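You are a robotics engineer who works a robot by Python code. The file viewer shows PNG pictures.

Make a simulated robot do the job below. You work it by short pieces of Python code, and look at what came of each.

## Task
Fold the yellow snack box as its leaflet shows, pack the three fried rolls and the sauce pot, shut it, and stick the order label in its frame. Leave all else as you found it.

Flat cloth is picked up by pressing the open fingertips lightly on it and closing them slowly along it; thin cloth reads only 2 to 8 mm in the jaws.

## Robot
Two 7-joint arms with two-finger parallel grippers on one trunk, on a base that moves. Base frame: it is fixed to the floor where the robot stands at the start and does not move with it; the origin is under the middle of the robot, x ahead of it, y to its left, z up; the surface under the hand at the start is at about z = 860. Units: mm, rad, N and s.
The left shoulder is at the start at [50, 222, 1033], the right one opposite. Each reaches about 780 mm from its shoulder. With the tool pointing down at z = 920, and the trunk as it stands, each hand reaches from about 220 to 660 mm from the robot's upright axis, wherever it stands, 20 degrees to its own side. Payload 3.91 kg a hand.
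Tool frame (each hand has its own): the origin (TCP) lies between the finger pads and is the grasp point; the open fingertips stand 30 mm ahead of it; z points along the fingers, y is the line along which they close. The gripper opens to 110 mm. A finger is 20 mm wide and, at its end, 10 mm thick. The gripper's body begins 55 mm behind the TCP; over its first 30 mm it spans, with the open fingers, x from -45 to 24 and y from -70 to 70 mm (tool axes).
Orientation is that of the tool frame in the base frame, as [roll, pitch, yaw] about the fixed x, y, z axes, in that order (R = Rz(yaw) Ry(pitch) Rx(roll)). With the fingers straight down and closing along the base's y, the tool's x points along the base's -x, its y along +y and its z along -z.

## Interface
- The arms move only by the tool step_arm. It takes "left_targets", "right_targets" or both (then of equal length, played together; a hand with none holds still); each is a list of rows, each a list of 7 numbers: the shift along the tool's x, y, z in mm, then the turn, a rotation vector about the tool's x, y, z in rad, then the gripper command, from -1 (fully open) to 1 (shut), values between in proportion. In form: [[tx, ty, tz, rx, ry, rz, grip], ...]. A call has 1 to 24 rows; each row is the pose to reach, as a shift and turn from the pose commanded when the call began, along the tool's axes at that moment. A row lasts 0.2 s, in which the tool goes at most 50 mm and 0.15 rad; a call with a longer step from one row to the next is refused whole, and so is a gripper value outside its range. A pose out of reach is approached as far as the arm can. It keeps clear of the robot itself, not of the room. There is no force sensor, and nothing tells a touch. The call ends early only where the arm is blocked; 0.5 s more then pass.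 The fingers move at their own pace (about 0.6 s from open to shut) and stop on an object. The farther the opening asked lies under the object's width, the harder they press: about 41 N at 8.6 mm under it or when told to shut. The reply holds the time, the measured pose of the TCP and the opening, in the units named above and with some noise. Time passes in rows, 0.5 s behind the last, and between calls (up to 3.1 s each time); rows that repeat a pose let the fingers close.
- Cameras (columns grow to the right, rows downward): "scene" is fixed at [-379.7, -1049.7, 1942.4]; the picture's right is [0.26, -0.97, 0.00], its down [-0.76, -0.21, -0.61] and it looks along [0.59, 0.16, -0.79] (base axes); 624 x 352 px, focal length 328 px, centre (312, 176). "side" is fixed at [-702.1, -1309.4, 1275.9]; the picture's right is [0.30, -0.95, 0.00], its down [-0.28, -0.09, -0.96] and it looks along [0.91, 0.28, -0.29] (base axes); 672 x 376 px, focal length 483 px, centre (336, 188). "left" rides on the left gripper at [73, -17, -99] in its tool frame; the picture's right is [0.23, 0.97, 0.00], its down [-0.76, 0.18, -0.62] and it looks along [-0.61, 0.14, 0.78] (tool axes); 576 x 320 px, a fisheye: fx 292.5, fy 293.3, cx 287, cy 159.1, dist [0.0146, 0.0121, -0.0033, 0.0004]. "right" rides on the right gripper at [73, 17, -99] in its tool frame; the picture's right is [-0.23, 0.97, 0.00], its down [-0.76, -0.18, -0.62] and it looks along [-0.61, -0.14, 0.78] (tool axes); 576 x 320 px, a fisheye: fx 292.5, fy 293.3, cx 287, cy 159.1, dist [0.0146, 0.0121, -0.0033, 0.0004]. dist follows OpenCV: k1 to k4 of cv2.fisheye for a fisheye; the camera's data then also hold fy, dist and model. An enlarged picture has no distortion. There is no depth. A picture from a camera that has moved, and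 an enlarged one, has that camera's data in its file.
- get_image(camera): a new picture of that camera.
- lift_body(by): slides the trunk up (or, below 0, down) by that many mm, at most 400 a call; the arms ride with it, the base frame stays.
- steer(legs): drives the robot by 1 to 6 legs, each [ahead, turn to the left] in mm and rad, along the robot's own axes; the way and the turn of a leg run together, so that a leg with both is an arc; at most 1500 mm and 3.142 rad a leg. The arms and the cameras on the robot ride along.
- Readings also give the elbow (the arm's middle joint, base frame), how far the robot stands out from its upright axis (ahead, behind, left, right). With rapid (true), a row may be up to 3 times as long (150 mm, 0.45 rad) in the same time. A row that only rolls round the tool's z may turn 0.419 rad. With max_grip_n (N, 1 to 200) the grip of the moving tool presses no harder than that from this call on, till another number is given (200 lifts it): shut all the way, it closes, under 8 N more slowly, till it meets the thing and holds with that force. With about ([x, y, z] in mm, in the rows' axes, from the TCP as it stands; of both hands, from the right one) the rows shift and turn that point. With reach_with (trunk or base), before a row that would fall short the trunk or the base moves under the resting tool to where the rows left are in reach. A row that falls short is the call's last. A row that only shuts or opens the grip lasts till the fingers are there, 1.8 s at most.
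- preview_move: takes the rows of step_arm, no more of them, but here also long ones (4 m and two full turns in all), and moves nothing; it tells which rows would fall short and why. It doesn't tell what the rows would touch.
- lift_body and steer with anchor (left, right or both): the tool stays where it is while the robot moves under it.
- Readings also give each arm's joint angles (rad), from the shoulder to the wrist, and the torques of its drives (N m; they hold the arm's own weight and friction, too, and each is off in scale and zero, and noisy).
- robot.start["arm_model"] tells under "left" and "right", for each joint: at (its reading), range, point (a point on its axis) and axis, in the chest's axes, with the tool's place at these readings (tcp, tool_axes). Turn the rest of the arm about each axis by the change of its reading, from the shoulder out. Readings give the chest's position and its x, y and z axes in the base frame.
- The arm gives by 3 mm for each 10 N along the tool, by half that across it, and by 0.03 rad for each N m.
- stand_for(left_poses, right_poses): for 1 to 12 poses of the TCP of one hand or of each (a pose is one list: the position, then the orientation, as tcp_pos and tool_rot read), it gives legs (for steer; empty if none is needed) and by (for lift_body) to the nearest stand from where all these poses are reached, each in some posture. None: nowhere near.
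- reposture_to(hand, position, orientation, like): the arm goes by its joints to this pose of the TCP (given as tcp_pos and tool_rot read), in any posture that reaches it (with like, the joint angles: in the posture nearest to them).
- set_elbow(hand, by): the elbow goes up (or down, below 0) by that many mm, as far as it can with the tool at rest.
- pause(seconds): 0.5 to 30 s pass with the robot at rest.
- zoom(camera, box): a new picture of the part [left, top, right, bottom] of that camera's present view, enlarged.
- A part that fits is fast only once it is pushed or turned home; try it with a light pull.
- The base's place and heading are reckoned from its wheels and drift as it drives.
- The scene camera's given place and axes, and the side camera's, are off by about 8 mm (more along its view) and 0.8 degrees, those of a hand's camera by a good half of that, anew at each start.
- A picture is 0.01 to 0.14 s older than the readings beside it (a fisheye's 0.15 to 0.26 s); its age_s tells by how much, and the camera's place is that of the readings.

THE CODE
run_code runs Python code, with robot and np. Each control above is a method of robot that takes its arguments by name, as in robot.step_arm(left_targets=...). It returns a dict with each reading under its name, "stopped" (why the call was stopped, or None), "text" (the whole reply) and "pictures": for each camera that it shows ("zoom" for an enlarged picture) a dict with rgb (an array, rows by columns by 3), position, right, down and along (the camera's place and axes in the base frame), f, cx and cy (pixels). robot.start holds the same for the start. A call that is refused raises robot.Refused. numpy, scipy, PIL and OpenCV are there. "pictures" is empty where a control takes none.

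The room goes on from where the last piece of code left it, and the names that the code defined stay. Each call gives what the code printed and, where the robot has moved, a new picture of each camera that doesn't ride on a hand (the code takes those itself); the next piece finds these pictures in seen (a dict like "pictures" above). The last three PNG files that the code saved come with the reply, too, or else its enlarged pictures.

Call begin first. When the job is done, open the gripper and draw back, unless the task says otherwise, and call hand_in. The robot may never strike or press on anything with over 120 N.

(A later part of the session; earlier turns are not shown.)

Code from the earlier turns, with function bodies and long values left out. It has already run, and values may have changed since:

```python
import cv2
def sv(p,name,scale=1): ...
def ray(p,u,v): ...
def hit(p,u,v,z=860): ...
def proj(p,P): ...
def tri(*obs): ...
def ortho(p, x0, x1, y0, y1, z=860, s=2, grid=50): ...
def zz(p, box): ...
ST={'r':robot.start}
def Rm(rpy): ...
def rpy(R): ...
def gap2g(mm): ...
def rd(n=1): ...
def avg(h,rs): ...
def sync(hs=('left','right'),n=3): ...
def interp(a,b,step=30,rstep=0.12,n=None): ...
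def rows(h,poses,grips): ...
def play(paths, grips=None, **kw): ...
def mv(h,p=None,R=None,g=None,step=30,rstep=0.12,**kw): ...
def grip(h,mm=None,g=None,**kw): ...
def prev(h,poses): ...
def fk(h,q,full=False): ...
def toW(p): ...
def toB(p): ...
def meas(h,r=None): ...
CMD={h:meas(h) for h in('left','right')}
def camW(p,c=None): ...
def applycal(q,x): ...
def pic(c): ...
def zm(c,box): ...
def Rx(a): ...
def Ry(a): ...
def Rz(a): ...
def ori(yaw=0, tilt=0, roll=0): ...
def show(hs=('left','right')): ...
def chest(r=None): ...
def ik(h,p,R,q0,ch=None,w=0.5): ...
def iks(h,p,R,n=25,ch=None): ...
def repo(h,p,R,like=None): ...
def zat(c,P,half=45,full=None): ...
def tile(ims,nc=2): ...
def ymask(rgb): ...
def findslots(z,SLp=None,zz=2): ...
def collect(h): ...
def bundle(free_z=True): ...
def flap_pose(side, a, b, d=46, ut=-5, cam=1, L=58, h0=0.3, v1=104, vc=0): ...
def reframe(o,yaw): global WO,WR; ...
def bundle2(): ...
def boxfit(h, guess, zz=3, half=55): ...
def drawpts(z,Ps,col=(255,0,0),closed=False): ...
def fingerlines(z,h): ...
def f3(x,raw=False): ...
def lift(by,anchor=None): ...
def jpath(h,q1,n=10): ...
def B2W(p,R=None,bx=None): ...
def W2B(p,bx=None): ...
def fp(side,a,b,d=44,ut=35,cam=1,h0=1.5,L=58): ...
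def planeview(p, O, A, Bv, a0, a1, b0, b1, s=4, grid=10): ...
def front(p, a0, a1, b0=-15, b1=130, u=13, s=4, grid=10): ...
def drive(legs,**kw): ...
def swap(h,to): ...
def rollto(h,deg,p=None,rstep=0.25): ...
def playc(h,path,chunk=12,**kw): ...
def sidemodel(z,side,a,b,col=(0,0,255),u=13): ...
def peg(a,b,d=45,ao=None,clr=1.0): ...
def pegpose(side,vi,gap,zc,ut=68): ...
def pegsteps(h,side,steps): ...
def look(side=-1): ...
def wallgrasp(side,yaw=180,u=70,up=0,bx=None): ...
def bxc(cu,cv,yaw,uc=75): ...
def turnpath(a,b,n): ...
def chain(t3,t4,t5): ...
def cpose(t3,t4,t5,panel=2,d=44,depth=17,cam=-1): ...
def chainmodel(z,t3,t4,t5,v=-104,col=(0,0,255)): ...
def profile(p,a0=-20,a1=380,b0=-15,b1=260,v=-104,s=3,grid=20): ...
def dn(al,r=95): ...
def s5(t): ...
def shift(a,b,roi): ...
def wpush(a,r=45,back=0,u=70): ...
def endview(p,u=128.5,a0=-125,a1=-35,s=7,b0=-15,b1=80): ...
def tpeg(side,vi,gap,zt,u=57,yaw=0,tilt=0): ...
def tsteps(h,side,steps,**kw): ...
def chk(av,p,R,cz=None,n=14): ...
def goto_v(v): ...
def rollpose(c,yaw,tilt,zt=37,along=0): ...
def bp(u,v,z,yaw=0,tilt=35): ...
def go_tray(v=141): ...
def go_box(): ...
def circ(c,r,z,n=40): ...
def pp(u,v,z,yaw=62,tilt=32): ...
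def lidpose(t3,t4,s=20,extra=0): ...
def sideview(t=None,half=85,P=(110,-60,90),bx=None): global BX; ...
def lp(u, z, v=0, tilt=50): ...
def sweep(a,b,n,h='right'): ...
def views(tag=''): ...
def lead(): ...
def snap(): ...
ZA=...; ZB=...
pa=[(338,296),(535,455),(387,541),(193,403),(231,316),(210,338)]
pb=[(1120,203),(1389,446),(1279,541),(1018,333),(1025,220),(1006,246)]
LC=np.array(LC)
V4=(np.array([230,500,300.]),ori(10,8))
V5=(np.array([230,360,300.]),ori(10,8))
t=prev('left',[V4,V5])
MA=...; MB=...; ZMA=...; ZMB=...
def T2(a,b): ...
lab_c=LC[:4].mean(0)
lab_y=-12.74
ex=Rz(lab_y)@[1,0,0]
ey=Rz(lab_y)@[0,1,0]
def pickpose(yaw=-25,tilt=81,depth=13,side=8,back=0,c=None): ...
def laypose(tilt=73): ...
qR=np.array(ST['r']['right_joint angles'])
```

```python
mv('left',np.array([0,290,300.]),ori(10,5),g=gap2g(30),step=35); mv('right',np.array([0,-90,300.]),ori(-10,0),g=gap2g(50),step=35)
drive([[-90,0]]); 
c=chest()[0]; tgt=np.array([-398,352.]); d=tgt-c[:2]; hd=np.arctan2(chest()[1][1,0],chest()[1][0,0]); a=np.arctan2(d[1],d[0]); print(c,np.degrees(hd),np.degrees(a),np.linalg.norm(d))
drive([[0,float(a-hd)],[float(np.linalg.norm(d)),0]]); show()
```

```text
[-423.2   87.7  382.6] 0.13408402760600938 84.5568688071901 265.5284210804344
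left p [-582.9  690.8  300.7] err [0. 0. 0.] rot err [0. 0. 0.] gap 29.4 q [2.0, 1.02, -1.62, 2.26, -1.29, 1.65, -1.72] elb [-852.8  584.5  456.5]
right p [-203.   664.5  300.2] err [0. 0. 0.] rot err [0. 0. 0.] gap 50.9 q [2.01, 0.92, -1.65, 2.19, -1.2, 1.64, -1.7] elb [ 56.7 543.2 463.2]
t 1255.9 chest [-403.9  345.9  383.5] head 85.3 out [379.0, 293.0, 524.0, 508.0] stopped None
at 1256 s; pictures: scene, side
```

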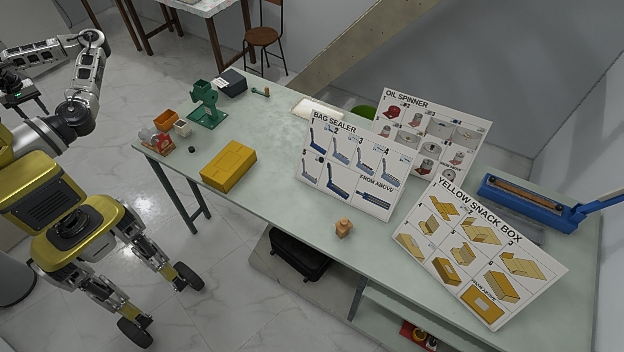

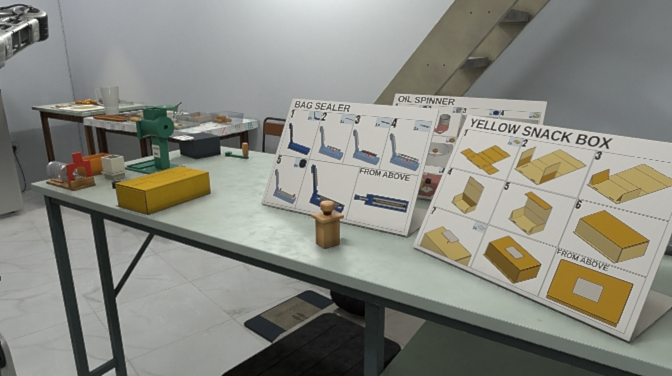

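```python
s=pic('scene')
for n,px in (('bin base',(34,278)),('bin base2',(22,300)),('pedal',(40,265)),('leg',(209,218)),('wheel rr',(188,285)),('wheel rl',(138,343))):
    P=hit(s,*px,-860); print(n,P,np.linalg.norm(P[:2]-chest()[0][:2]).round())
sv(zm('scene',[0,170,300,352])['rgb'],'a.png',1.5)
```

```text
bin base [-678.1 1158.2 -860. ] 857.0
bin base2 [-791.3 1095.1 -860. ] 843.0
pedal [-610.  1203.8 -860. ] 882.0
leg [ 171.2  525.1 -860. ] 602.0
wheel rr [-243.  327. -860.] 162.0
wheel rl [-611.9  339.1 -860. ] 208.0
at 1256 s; pictures: a.png
```

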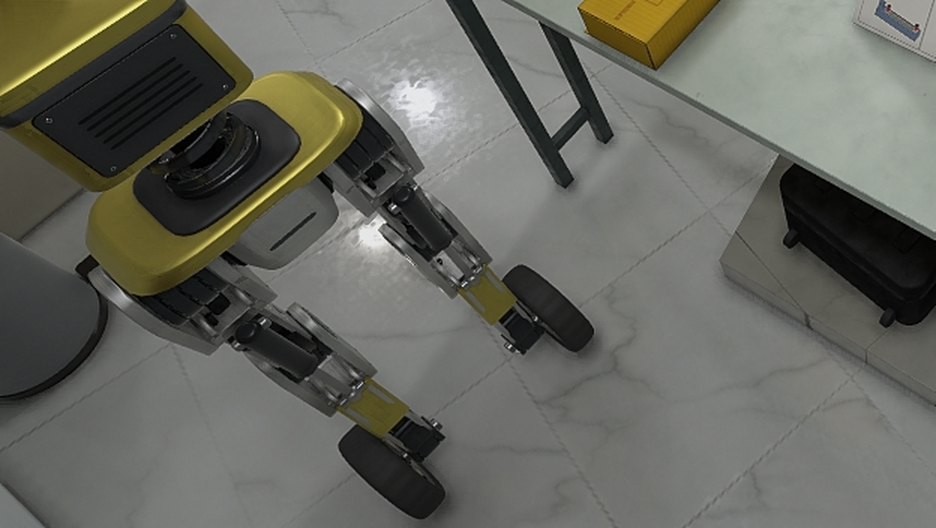

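```python
cR=chest()[1]; hd=np.arctan2(cR[1,0],cR[0,0])
drive([[0,float(np.radians(-25)-hd)],[100,0]]); show()
VR=(np.array([105,110,215.]),ori(-85,5))
t=prev('right',interp(CMD['right'],VR)); print(t[:300])
VA=(np.array([150,400,310.]),ori(-5,10))
t2=prev('left',interp(CMD['left'],VA)); print(t2[:300])
if 'short' not in t+t2:
    mv('left',*VA,g=gap2g(100)); mv('right',*VR,g=gap2g(100)); rd(2); show()
    r_=pic('right'); sv(r_['rgb'],'a.png',2)
    z=zat('right',[110,80,65],130,r_); sv(ortho(z,-20,240,-10,180,65,3.5,20),'b.png')
```

```text
left p [ 71.4 336.1 300.3] err [0. 0. 0.] rot err [0. 0. 0.] gap 29.4 q [2.0, 1.02, -1.62, 2.26, -1.29, 1.66, -1.72] elb [ 75.6 627.6 453.9]
right p [-97.1  -4.6 301.8] err [0. 0. 0.] rot err [0. 0. 0.] gap 50.9 q [2.0, 0.92, -1.65, 2.19, -1.2, 1.64, -1.7] elb [-312.1 -198.2  462.5]
t 1262.0 chest [-315.4  301.9  382.5] head -27.0 out [380.0, 293.0, 524.0, 507.0] stopped None
every row is in reach
every row is in reach
left p [148.8 400.5 312.9] err [-1.2  0.5  2.9] rot err [ 0.1 -0.2  0.3] gap 99.4 q [1.99, 1.22, -1.61, 2.12, -1.44, 1.75, -1.87] elb [ 49.1 674.3 432.9]
right p [103.9 111.8 216.8] err [-1.1  1.8  1.8] rot err [ 0.2 -0.2  0. ] gap 99.7 q [1.8, 0.11, -1.81, 1.4, -1.37, 1.46, -0.87] elb [-114.7  -58.2  447. ]
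t 1266.5 chest [-315.5  302.   382. ] head -27.0 out [523.0, 293.0, 557.0, 298.0] stopped None
at 1266 s; pictures: scene, side, a.png, b.png
```

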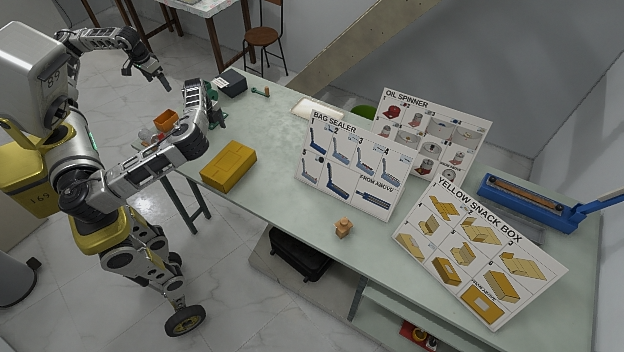

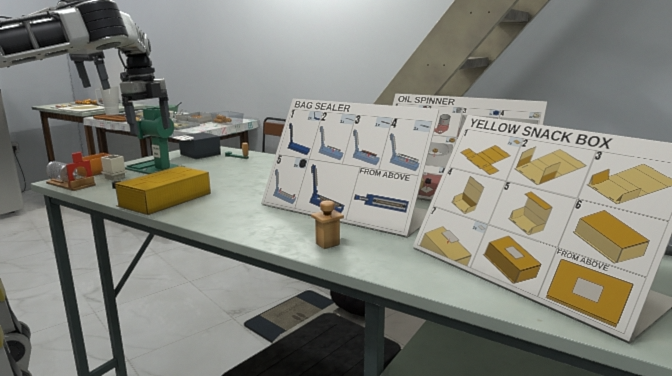

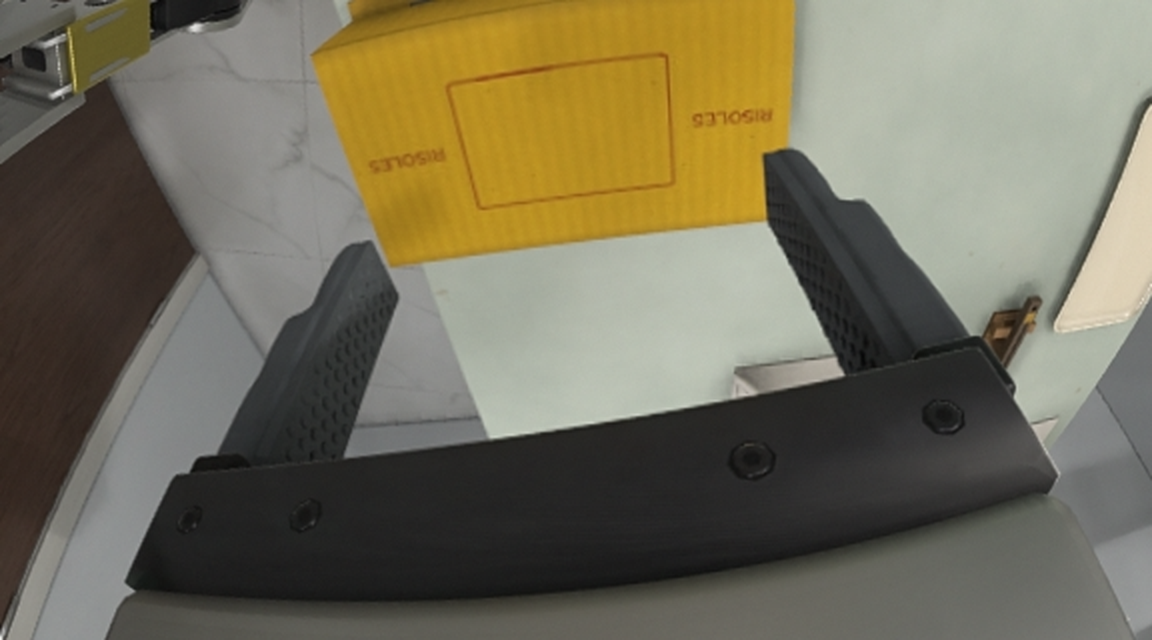

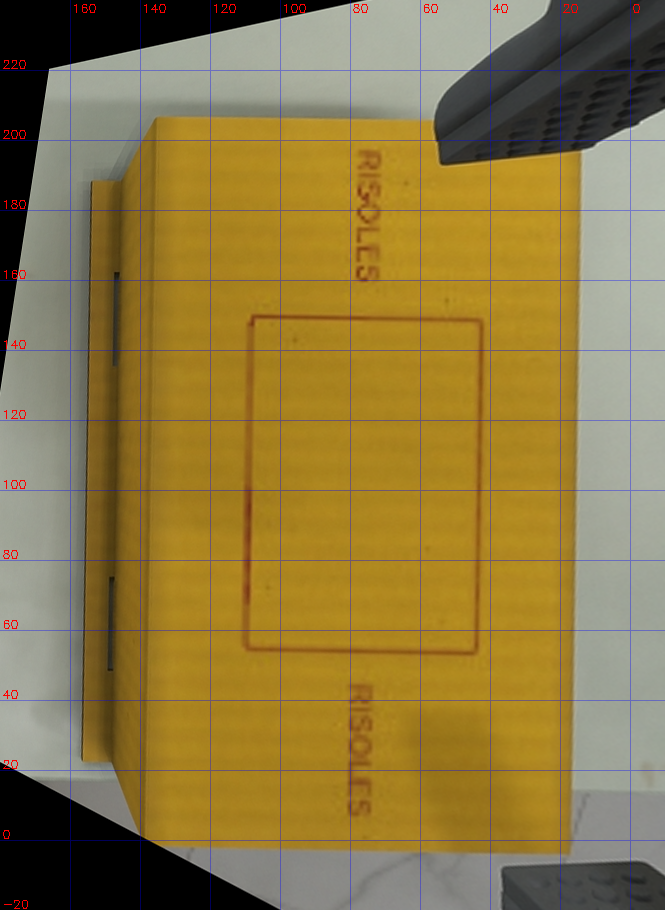

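```python
FR=np.array([101.6,76.1,65.]); FRY=-91.0
mv('right',np.array([60,-40,230.]),ori(-70,0))
VA=(np.array([420,400,300.]),ori(-5,22)); VB=(np.array([420,520,260.]),ori(-15,22))
t=prev('left',[VA,VB]); print(t[:300])
def labcorners(z,C):
    g=cv2.cvtColor(np.ascontiguousarray(z['rgb']),cv2.COLOR_RGB2GRAY); return proj(z,C)
if 'short' not in t:
    mv('left',*VA); rd(); LA=pic('left'); ZA=zat('left',lab_c,60,LA)
    mv('left',*VB); rd(); LB=pic('left'); ZB=zat('left',lab_c,70,LB); show(('left',))
    sv(tile([LA['rgb'],LB['rgb']],1),'a.png',1.5); sv(np.hstack([ZA['rgb'],ZB['rgb']]),'b.png',1.3)
```

```text
every row is in reach
left p [420.5 520.4 262.1] err [0.5 0.4 2.1] rot err [ 0.1 -0.1  0.1] gap 99.4 q [1.74, 1.07, -1.65, 1.03, -1.6, 1.29, -2.98] elb [ 80.7 637.3 411.3]
t 1272.9 chest [-315.6  302.9  383.7] head -27.0 out [594.0, 293.0, 586.0, 430.0] stopped None
at 1273 s; pictures: scene, side, a.png, b.png
```

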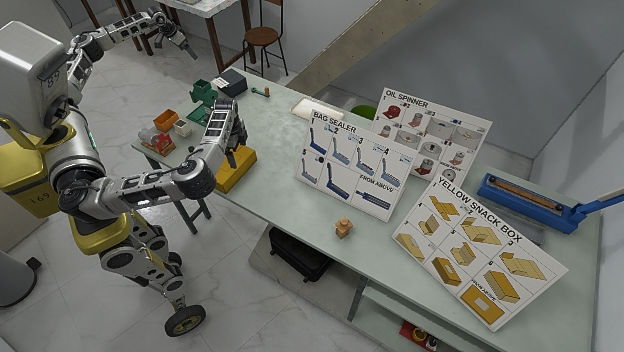

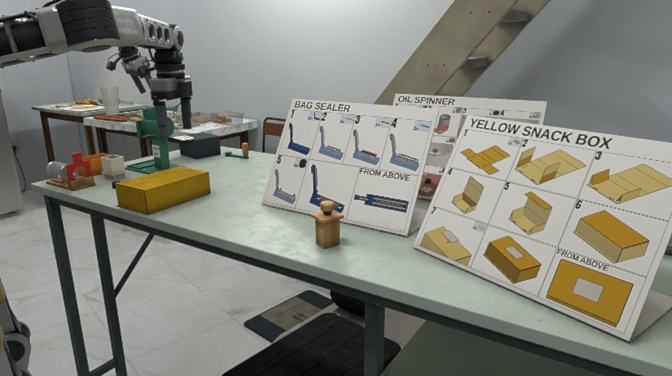

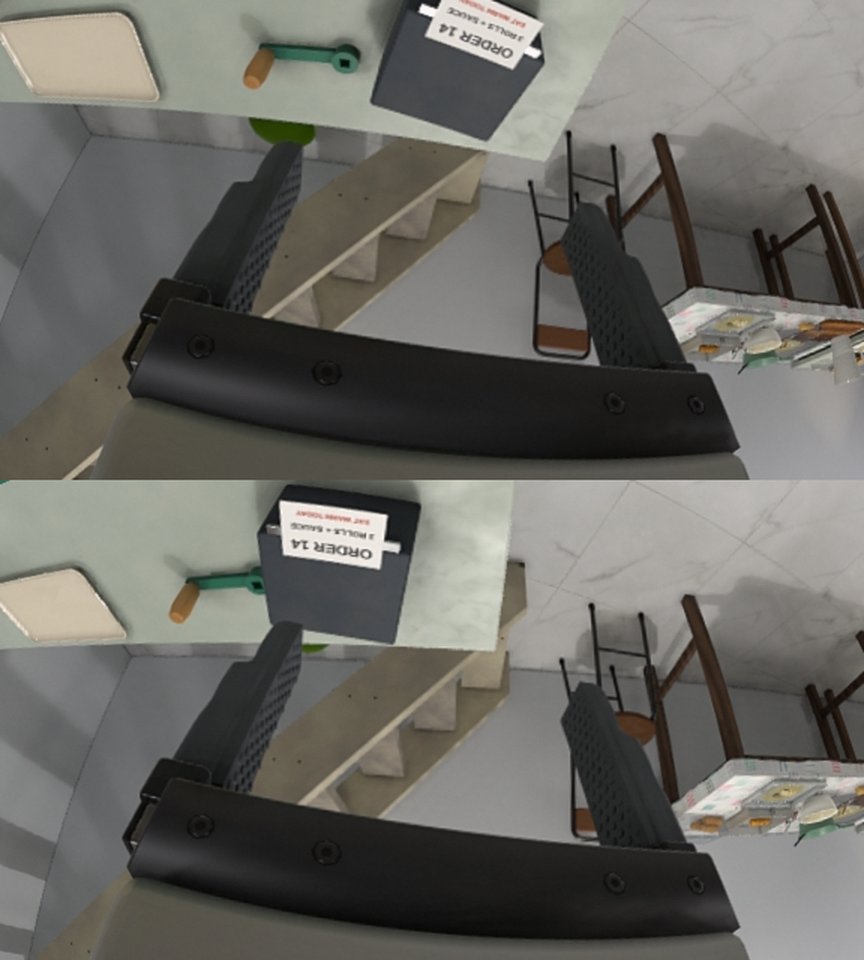

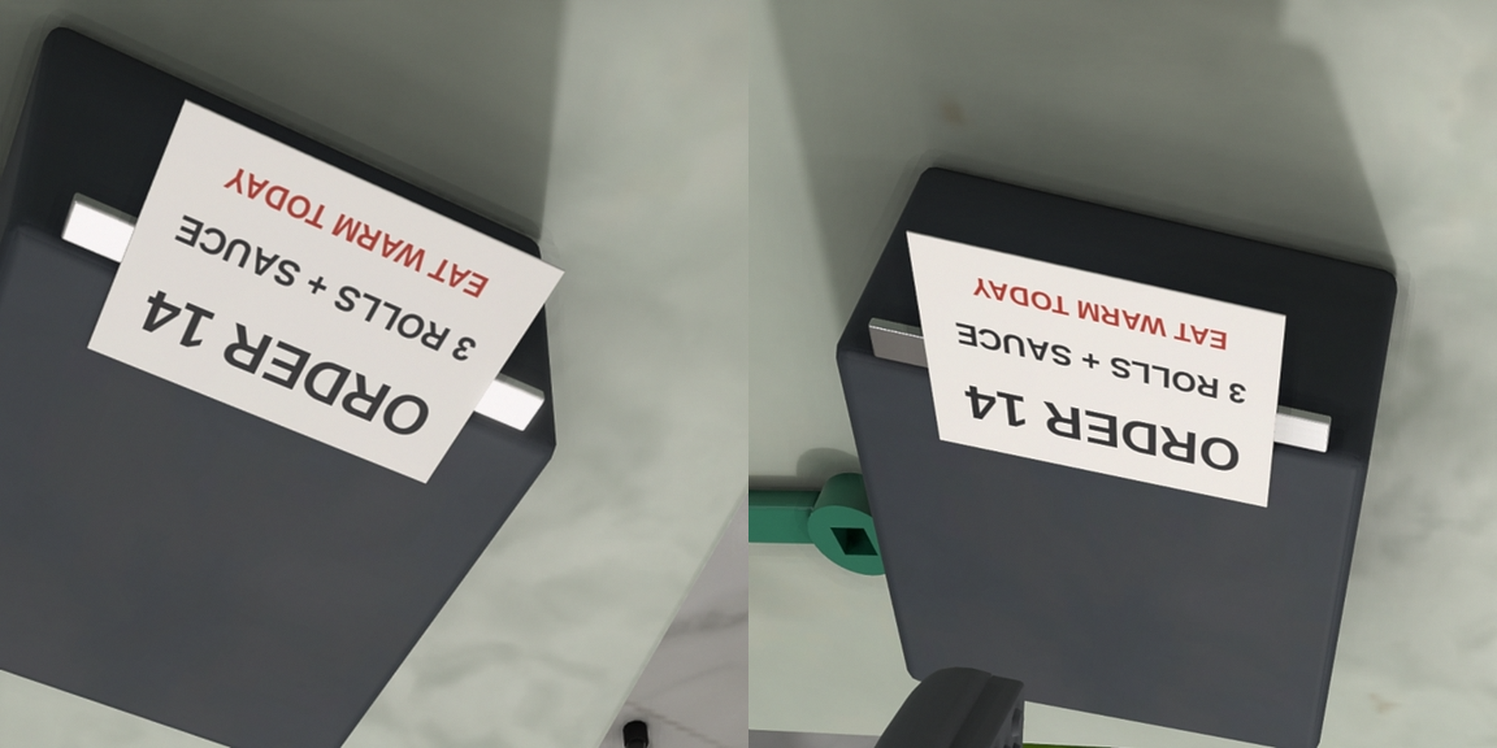

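```python
pa=[(185,100),(565,271),(427,484),(88,348),(544,398),(526,431)]; pb=[(906,232),(1286,315),(1266,507),(940,440),(1331,422),(1327,451)]
LC2=[]
for a,b in zip(pa,pb):
    X,e=tri((ZA,a[0]/1.3-.5,a[1]/1.3-.5),(ZB,b[0]/1.3-576-.5,b[1]/1.3-.5)); LC2.append(X); print(X,e)
LC2=np.array(LC2); print([np.linalg.norm(LC2[i]-LC2[(i+1)%4]).round(1) for i in range(4)])
lab_y=np.degrees(np.arctan2(*(LC2[1]+LC2[2]-LC2[0]-LC2[3])[[1,0]]))-90; lab_c=LC2[:4].mean(0); ex=Rz(lab_y)@[1,0,0]; ey=Rz(lab_y)@[0,1,0]
print(lab_y,lab_c,'bar',(LC2[4]-lab_c)@ex+25,(LC2[5]-lab_c)@ex+25)
T1=(np.array([400,560,260.]),ori(-15,40,45)); T2_=(np.array([400,540,200.]),ori(-25,68,90)); PRE=pickpose(back=45); PRE=(PRE[0]+[0,0,25],PRE[1])
print(PRE[0],pickpose()[0])
print(prev('left',[T1,T2_,PRE,pickpose()])[:400])
```

```text
[454.2 392.4  78.3] [0.7, 0.7]
[471.6 465.5  77.8] [0.9, 0.9]
[519.1 454.   79.1] [1.0, 1.0]
[502.2 381.1  78.8] [0.7, 0.7]
[498.1 471.4  75.8] [0.9, 0.9]
[504.5 470.   77.5] [1.0, 1.0]
[np.float64(75.2), np.float64(48.9), np.float64(74.9), np.float64(49.3)]
-13.233486002631523 [486.7 423.3  78.5] bar 25.036519032875866 31.615829777757572
[409.9 465.1 115.2] [450.1 446.3  83.2]
left hand would fall short: row 1, 2, 3, 4 (row 1: joint 7 at its end (1 is at the shoulder); short by 40.0 mm and 0.768 rad; another posture of the arm reaches the last pose; with reach_with the robot looks for a place from which the rows are in reach)
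at 1273 s; pictures: scene, side
```

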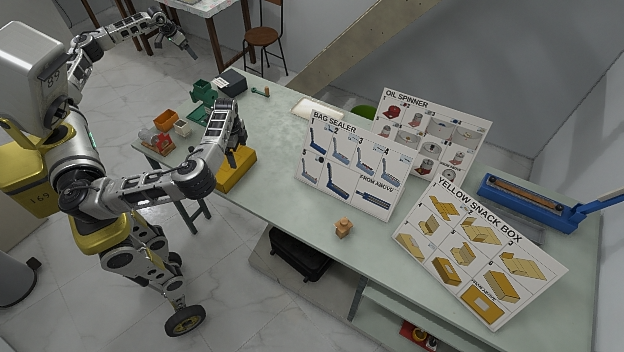

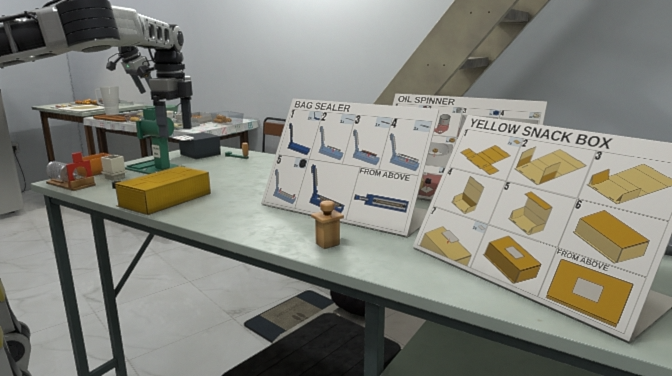

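```python
lab_c=lab_c+[2.5,-0.7,-3.4]
P_=np.array([400,560,290.])
path=interp(CMD['left'],(P_,ori(-15,25,-30)))+[(P_,ori(-15,25,r)) for r in np.arange(-45,-271,-15)]
T2_=(np.array([410,540,220.]),ori(-25,65,90)); PRE=pickpose(back=45); PRE=(PRE[0]+[0,0,25],PRE[1])
t=prev('left',[(P_,ori(-15,25,-30)),(P_,ori(-15,25,-150)),(P_,ori(-15,25,-270)),T2_,PRE,pickpose()]); print(t[:400])
if 'short' not in t:
    path=interp(CMD['left'],(P_,ori(-15,25,-30)))+[(P_,ori(-15,25,r)) for r in np.arange(-37.5,-271,-7.5)]
    playc('left',path); grip('left',24); show(('left',))
    mv('left',*T2_,rstep=0.08); rd(); show(('left',))
    sv(pic('left')['rgb'],'a.png',2)
```

```text
left hand would fall short: row 3, 4, 5, 6 (row 3: joint 7 at its end (1 is at the shoulder); short by 1.0 mm and 1.571 rad; another posture of the arm reaches the last pose; with reach_with the robot looks for a place from which the rows are in reach)
at 1273 s; pictures: scene, side
```

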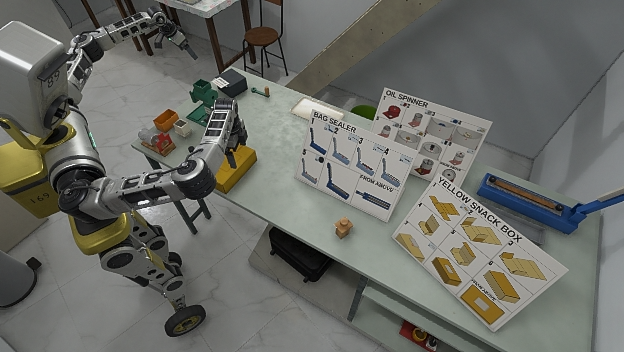

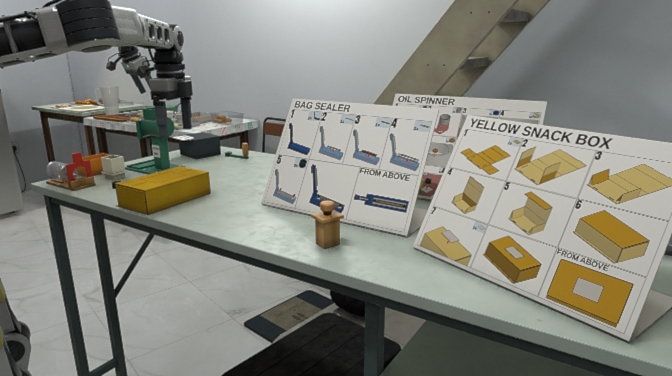

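```python
path=interp(CMD['left'],(P_,ori(-15,25,-30)))+[(P_,ori(-15,25,r)) for r in np.arange(-37.5,-181,-7.5)]
playc('left',path); grip('left',24); show(('left',))
t=prev('left',[(P_,ori(-15,25,-270)),T2_,PRE,pickpose()]); print(t[:400])
if 'short' not in t:
    playc('left',[(P_,ori(-15,25,r)) for r in np.arange(-187.5,-271,-7.5)]); show(('left',))
    mv('left',*T2_,rstep=0.08); rd(); show(('left',))
    sv(pic('left')['rgb'],'a.png',2)
```

```text
left p [399.  560.2 293.5] err [-1.   0.2  3.5] rot err [-0.3  0.1  0. ] gap 23.7 q [1.8, 1.22, -1.61, 1.16, -1.63, 1.33, 0.14] elb [ 56.5 669.6 410.5]
t 1281.3 chest [-314.8  302.5  382.7] head -27.0 out [566.0, 293.0, 603.0, 430.0] stopped None
every row is in reach
left p [399.1 559.7 293.5] err [-0.9 -0.3  3.5] rot err [-0.1 -0.1  0.1] gap 23.7 q [1.8, 1.22, -1.6, 1.17, -1.63, 1.33, 1.71] elb [ 54.1 675.9 407.4]
t 1284.2 chest [-314.8  302.4  382.7] head -27.0 out [561.0, 293.0, 634.0, 430.0] stopped None
left p [409.7 540.5 222.8] err [-0.3  0.5  2.8] rot err [-0.2 -0.2  0.2] gap 23.7 q [1.44, 1.49, -1.69, 1.52, -1.83, 0.19, 1.85] elb [  1.  726.7 377. ]
t 1286.8 chest [-314.8  302.5  382.7] head -27.0 out [581.0, 293.0, 631.0, 430.0] stopped None
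at 1287 s; pictures: scene, side, a.png
```

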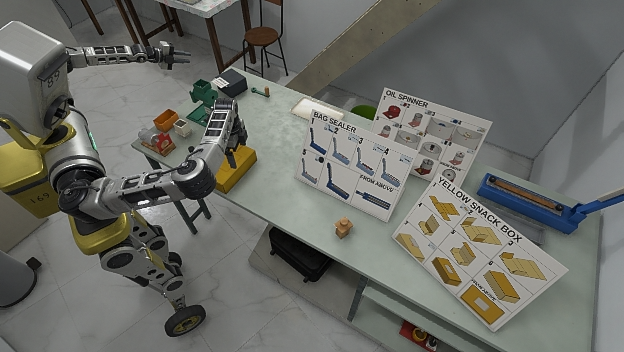

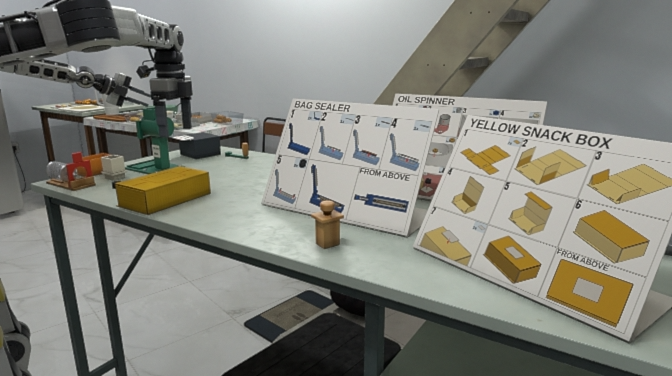

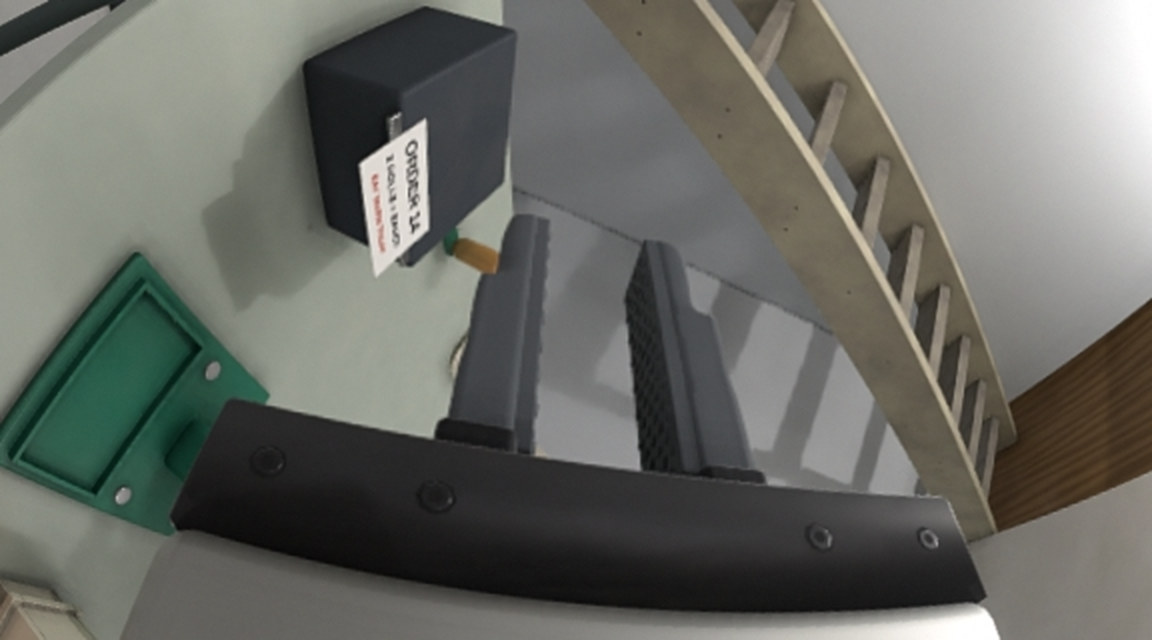

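```python
mv('left',np.array([420,515,135.]),ori(-25,81,90),rstep=0.06,step=20); show(('left',))
p,R=pickpose(back=38); mv('left',p+[0,15,12],R,step=15); mv('left',p+[0,0,-4],R,step=8); rd(2); show(('left',))
l=pic('left'); z=zat('left',lab_c-ex*20,70,l)
C=[lab_c+ex*a*25+ey*b*38 for a,b in((-1,-1),(-1,1),(1,1),(1,-1),(-1,-1))]
zz=dict(z); zz['rgb']=z['rgb'].copy(); drawpts(zz,C)
sv(l['rgb'],'a.png',2); sv(np.hstack([z['rgb'],zz['rgb']]),'b.png',1.3)
sv(zat('scene',[380,440,90],45)['rgb'],'c.png',1.5)
```

```text
left p [420.1 516.8 137.7] err [0.1 1.8 2.7] rot err [ 0.2 -0.2 -0.2] gap 23.7 q [0.19, 1.04, -0.31, 1.32, -2.88, -0.07, 2.38] elb [-16.2 684.5 233. ]
t 1288.7 chest [-314.8  302.5  382.7] head -27.0 out [598.0, 293.0, 615.0, 430.0] stopped None
left p [417.7 461.4  85.1] err [-0.9 -0.   3.4] rot err [ 0.1 -0.1 -0. ] gap 23.7 q [0.26, 0.81, -0.31, 1.22, -2.88, -0.06, 2.16] elb [-14.3 639.  184. ]
t 1291.9 chest [-314.8  302.5  382.7] head -27.0 out [621.0, 293.0, 566.0, 430.0] stopped None
at 1292 s; pictures: scene, side, a.png, b.png, c.png
```

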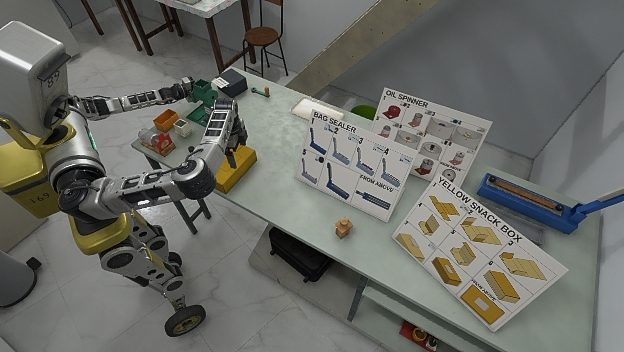

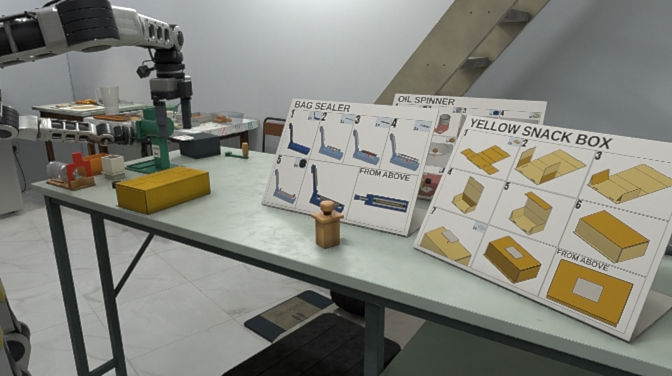

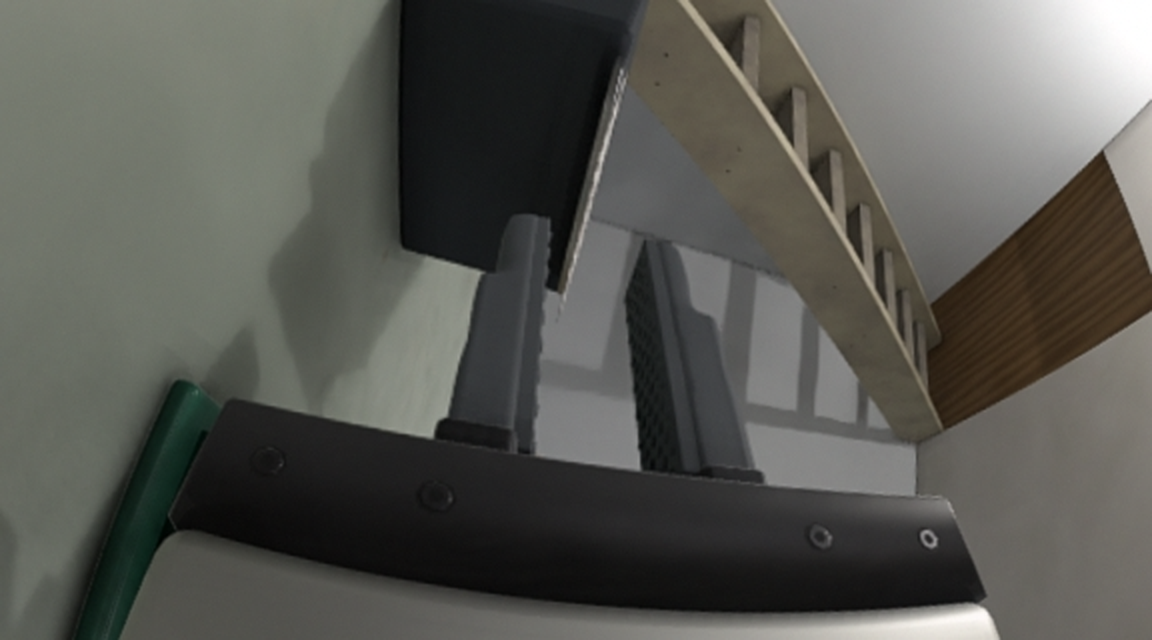

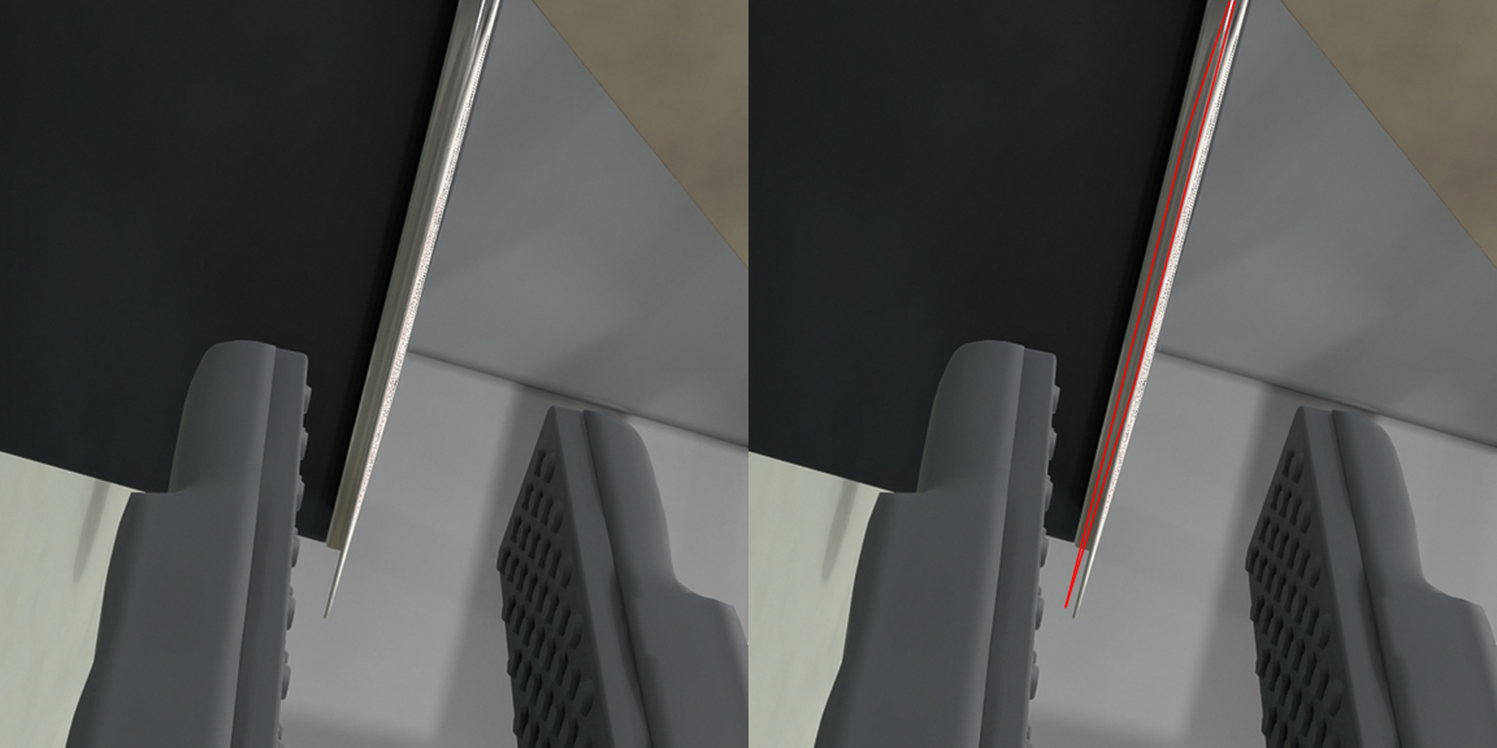

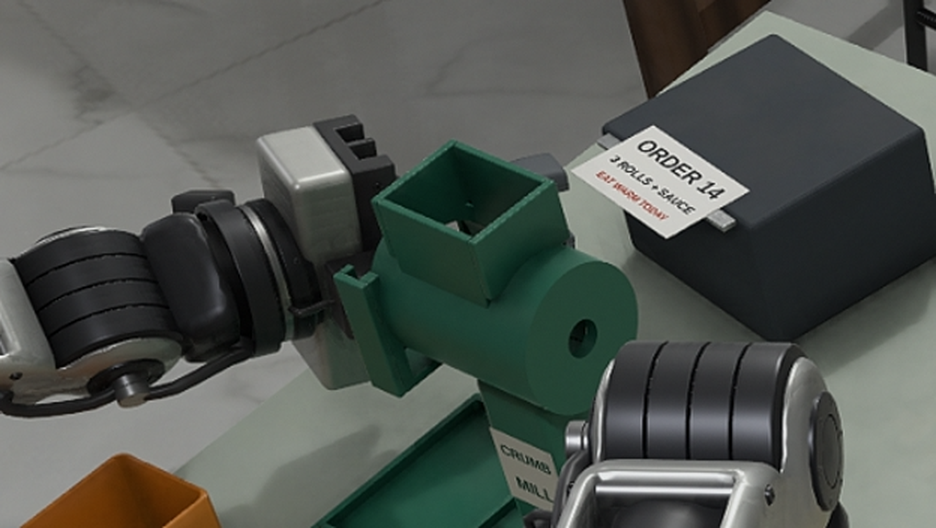

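```python
lab_c[2]=76.5
p,R=pickpose(depth=14); p=p+[0,0,-1.1]
e=meas('left')[0]-CMD['left'][0]
t=prev('left',interp(CMD['left'],(p-e,R),10)); print(t[:300])
if 'short' not in t:
    mv('left',p-e,R,step=7); rd(2); show(('left',))
    pm,Rm_=meas('left'); tip=pm+30*Rm_[:,2]; print('tip',tip,'depth',(tip-lab_c)@ex+25,'side',(tip-lab_c)@ey)
    l=pic('left'); z=zat('left',tip,50,l)
    zz=dict(z); zz['rgb']=z['rgb'].copy(); drawpts(zz,[lab_c+ex*a*25+ey*b*38 for a,b in((-1,-1),(-1,1),(1,1),(1,-1),(-1,-1))]); fingerlines(zz,'left')
    drawpts(zz,[pm+Rm_@np.array(a) for a in([10,0,10],[10,0,30],[-10,0,30],[-10,0,10])],(255,255,0))
    sv(np.hstack([z['rgb'],zz['rgb']]),'b.png',1.3)
    sv(zat('scene',[440,440,80],30)['rgb'],'c.png',1.5)
```

```text
every row is in reach
left p [453.8 444.8  79.9] err [-0.8 -0.6  3.2] rot err [ 0.1 -0.1 -0. ] gap 23.7 q [0.5, 0.8, -0.57, 0.99, -2.57, -0.14, 1.95] elb [ 23.8 613.1 201.3]
t 1294.6 chest [-314.8  302.5  382.7] head -27.0 out [660.0, 293.0, 568.0, 430.0] stopped None
tip [480.6 432.3  75.2] depth 14.364525138599387 side 7.501287659847064
at 1295 s; pictures: scene, side, b.png, c.png
```

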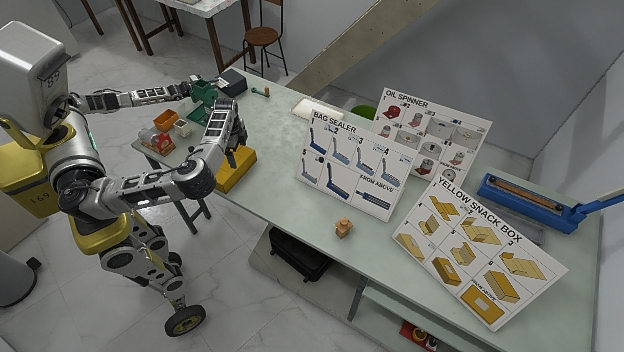

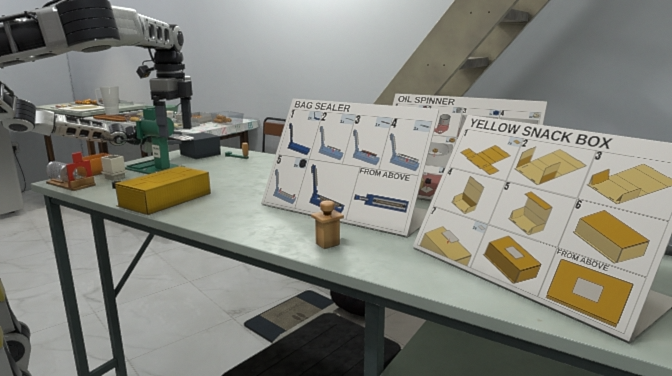

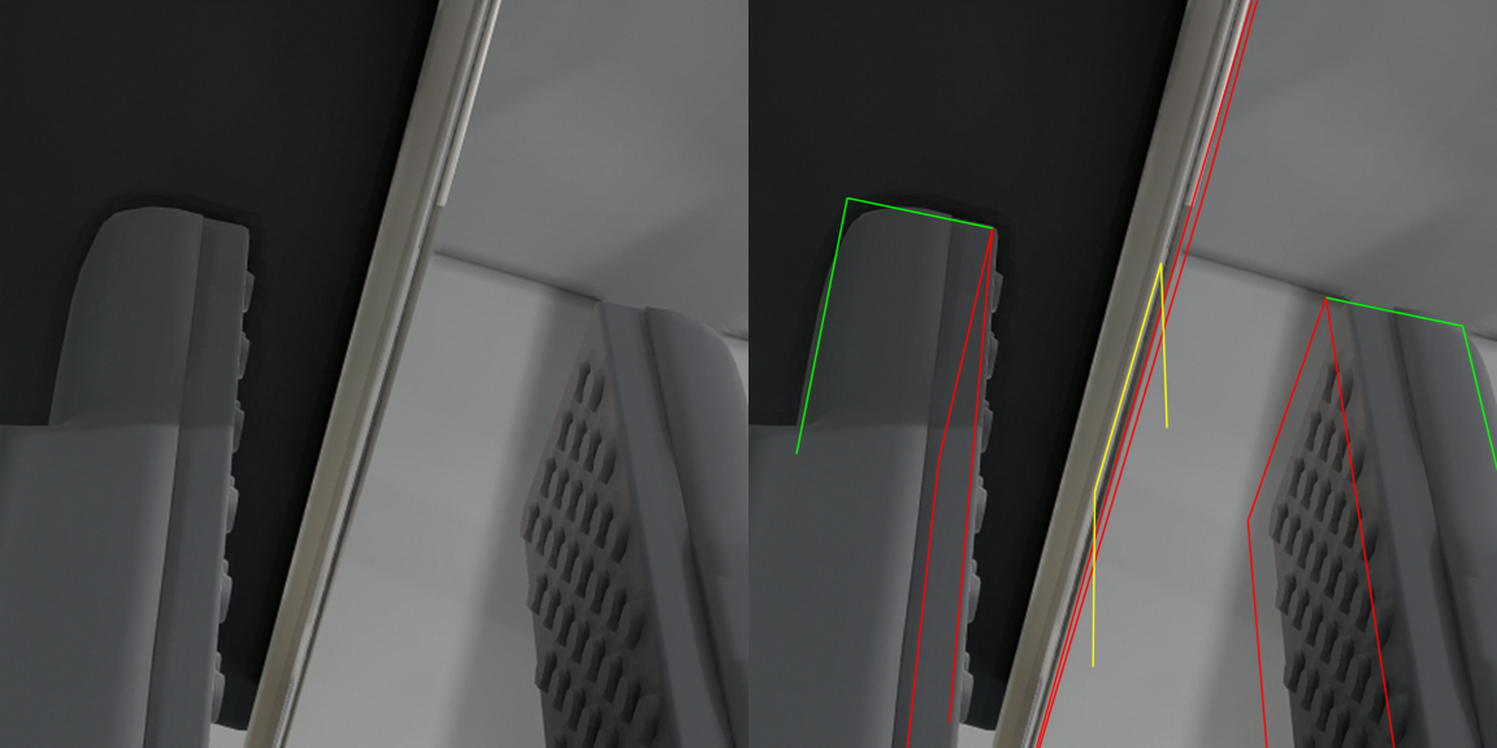

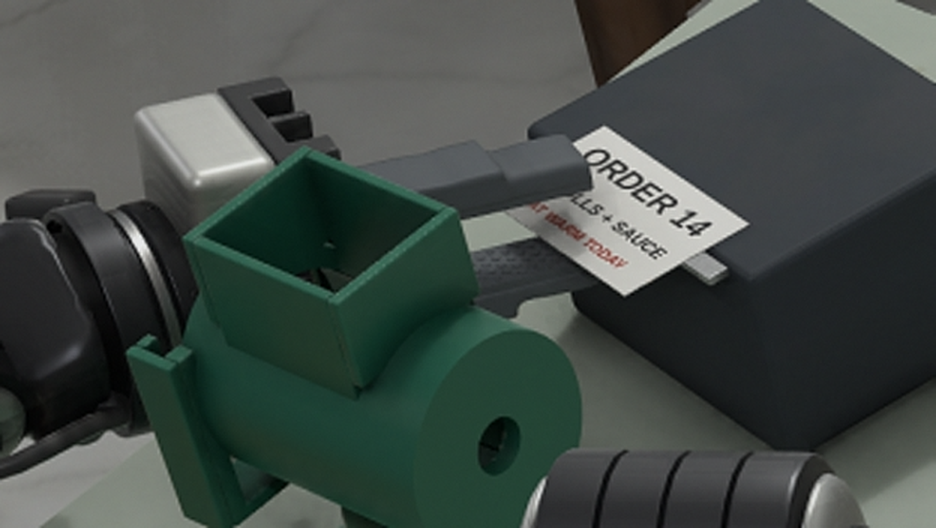

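```python
grip('left',9); rd(); grip('left',g=1,max_grip_n=30); rd(2); show(('left',))
LG=meas('left')
l=pic('left'); z=zat('left',tip,70,l)
sv(z['rgb'],'b.png',1.3); sv(zat('scene',[460,430,80],25)['rgb'],'c.png',1.5)
```

```text
left p [456.  445.8  83.7] err [1.4 0.5 7. ] rot err [-0.6 -0.7 -0. ] gap 0.1 q [0.5, 0.8, -0.57, 0.99, -2.57, -0.15, 1.96] elb [ 26.4 611.6 201.6]
t 1297.6 chest [-315.1  302.4  382.7] head -27.0 out [659.0, 293.0, 568.0, 430.0] stopped None
at 1298 s; pictures: scene, side, b.png, c.png
```

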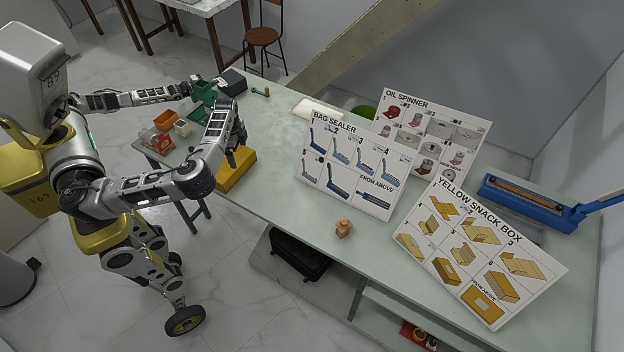

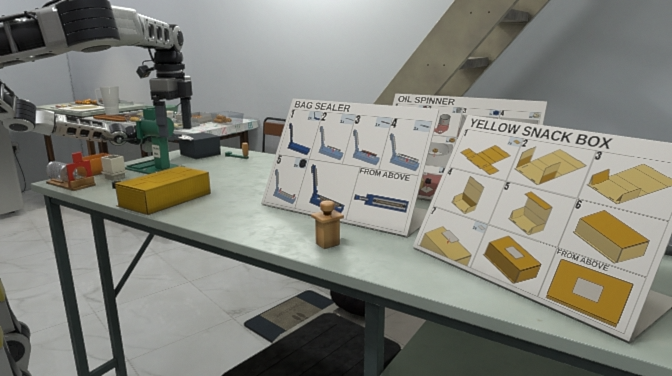

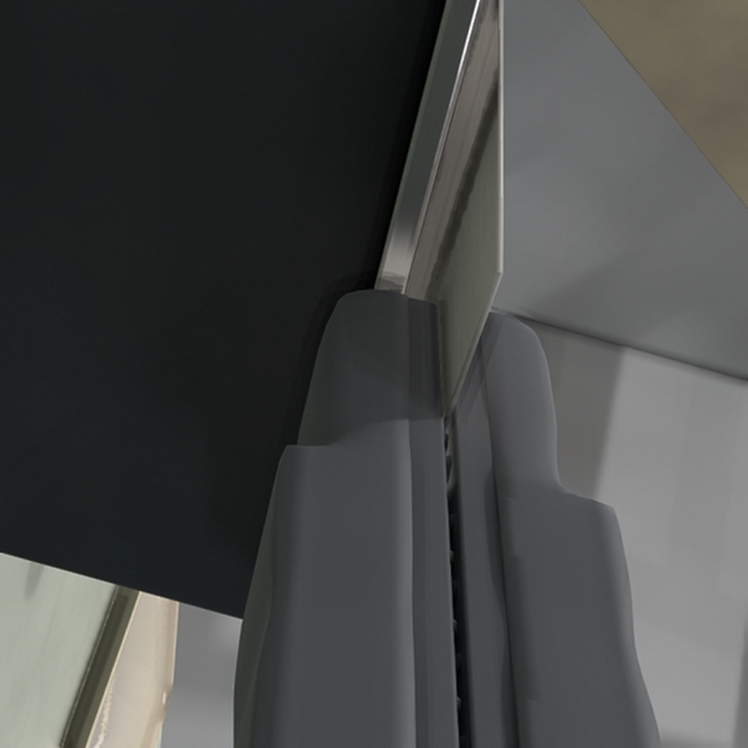

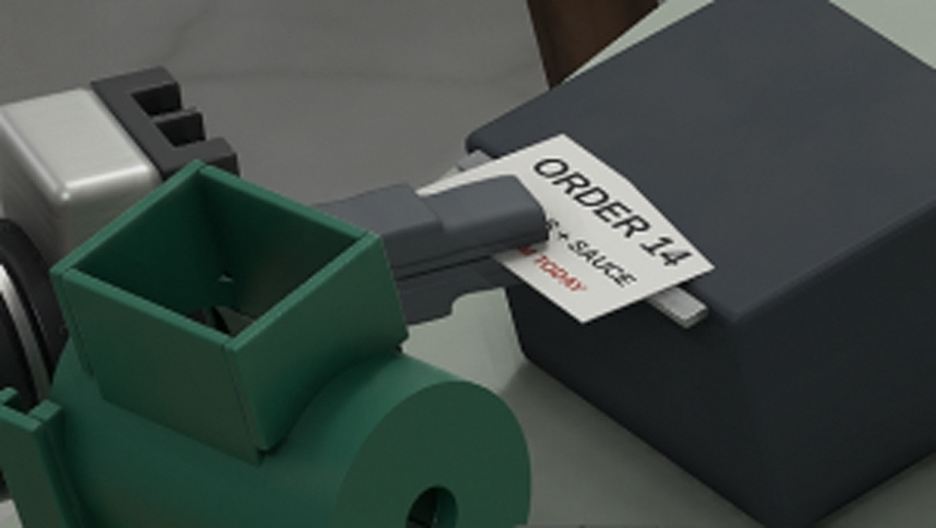

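```python
p,R=CMD['left']
mv('left',p+[0,0,7],R,step=2); rd(); show(('left',))
mv('left',p+[0,0,14]-ex*8,R,step=2); rd(); show(('left',))
ims=[zat('scene',[460,430,80],25)['rgb']]
mv('left',p+[0,8,24]-ex*30,R,step=4); rd(); show(('left',))
ims.append(zat('scene',[460,430,80],25)['rgb'])
l=pic('left'); z=zat('left',meas('left')[0]+40*R[:,2],90,l)
sv(z['rgb'],'b.png',1.3); sv(tile(ims,1),'c.png',1.3)
```

```text
left p [454.9 446.3  87.7] err [0.4 0.9 4. ] rot err [ 0.  -0.2 -0. ] gap 0.1 q [0.51, 0.83, -0.61, 1.02, -2.42, -0.13, 1.84] elb [ 27.8 617.6 208.3]
t 1299.2 chest [-315.3  303.   382.2] head -27.0 out [659.0, 293.0, 568.0, 430.0] stopped None
left p [447.9 447.3  94.1] err [1.2 0.1 3.4] rot err [-0.1 -0.2  0. ] gap 0.1 q [0.45, 0.83, -0.52, 1.1, -2.41, -0.09, 1.8] elb [ 18.6 623.9 203.5]
t 1301.2 chest [-315.3  303.   382.2] head -27.0 out [651.0, 293.0, 566.0, 430.0] stopped None
left p [425.3 460.7 104. ] err [-0.1  0.4  3.3] rot err [-0.2 -0.2  0. ] gap 0.1 q [0.29, 0.86, -0.35, 1.25, -2.4, -0.03, 1.74] elb [ -6.7 642.1 194. ]
t 1303.5 chest [-315.3  303.   382.2] head -27.0 out [625.0, 293.0, 568.0, 430.0] stopped None
at 1303 s; pictures: scene, side, b.png, c.png
```

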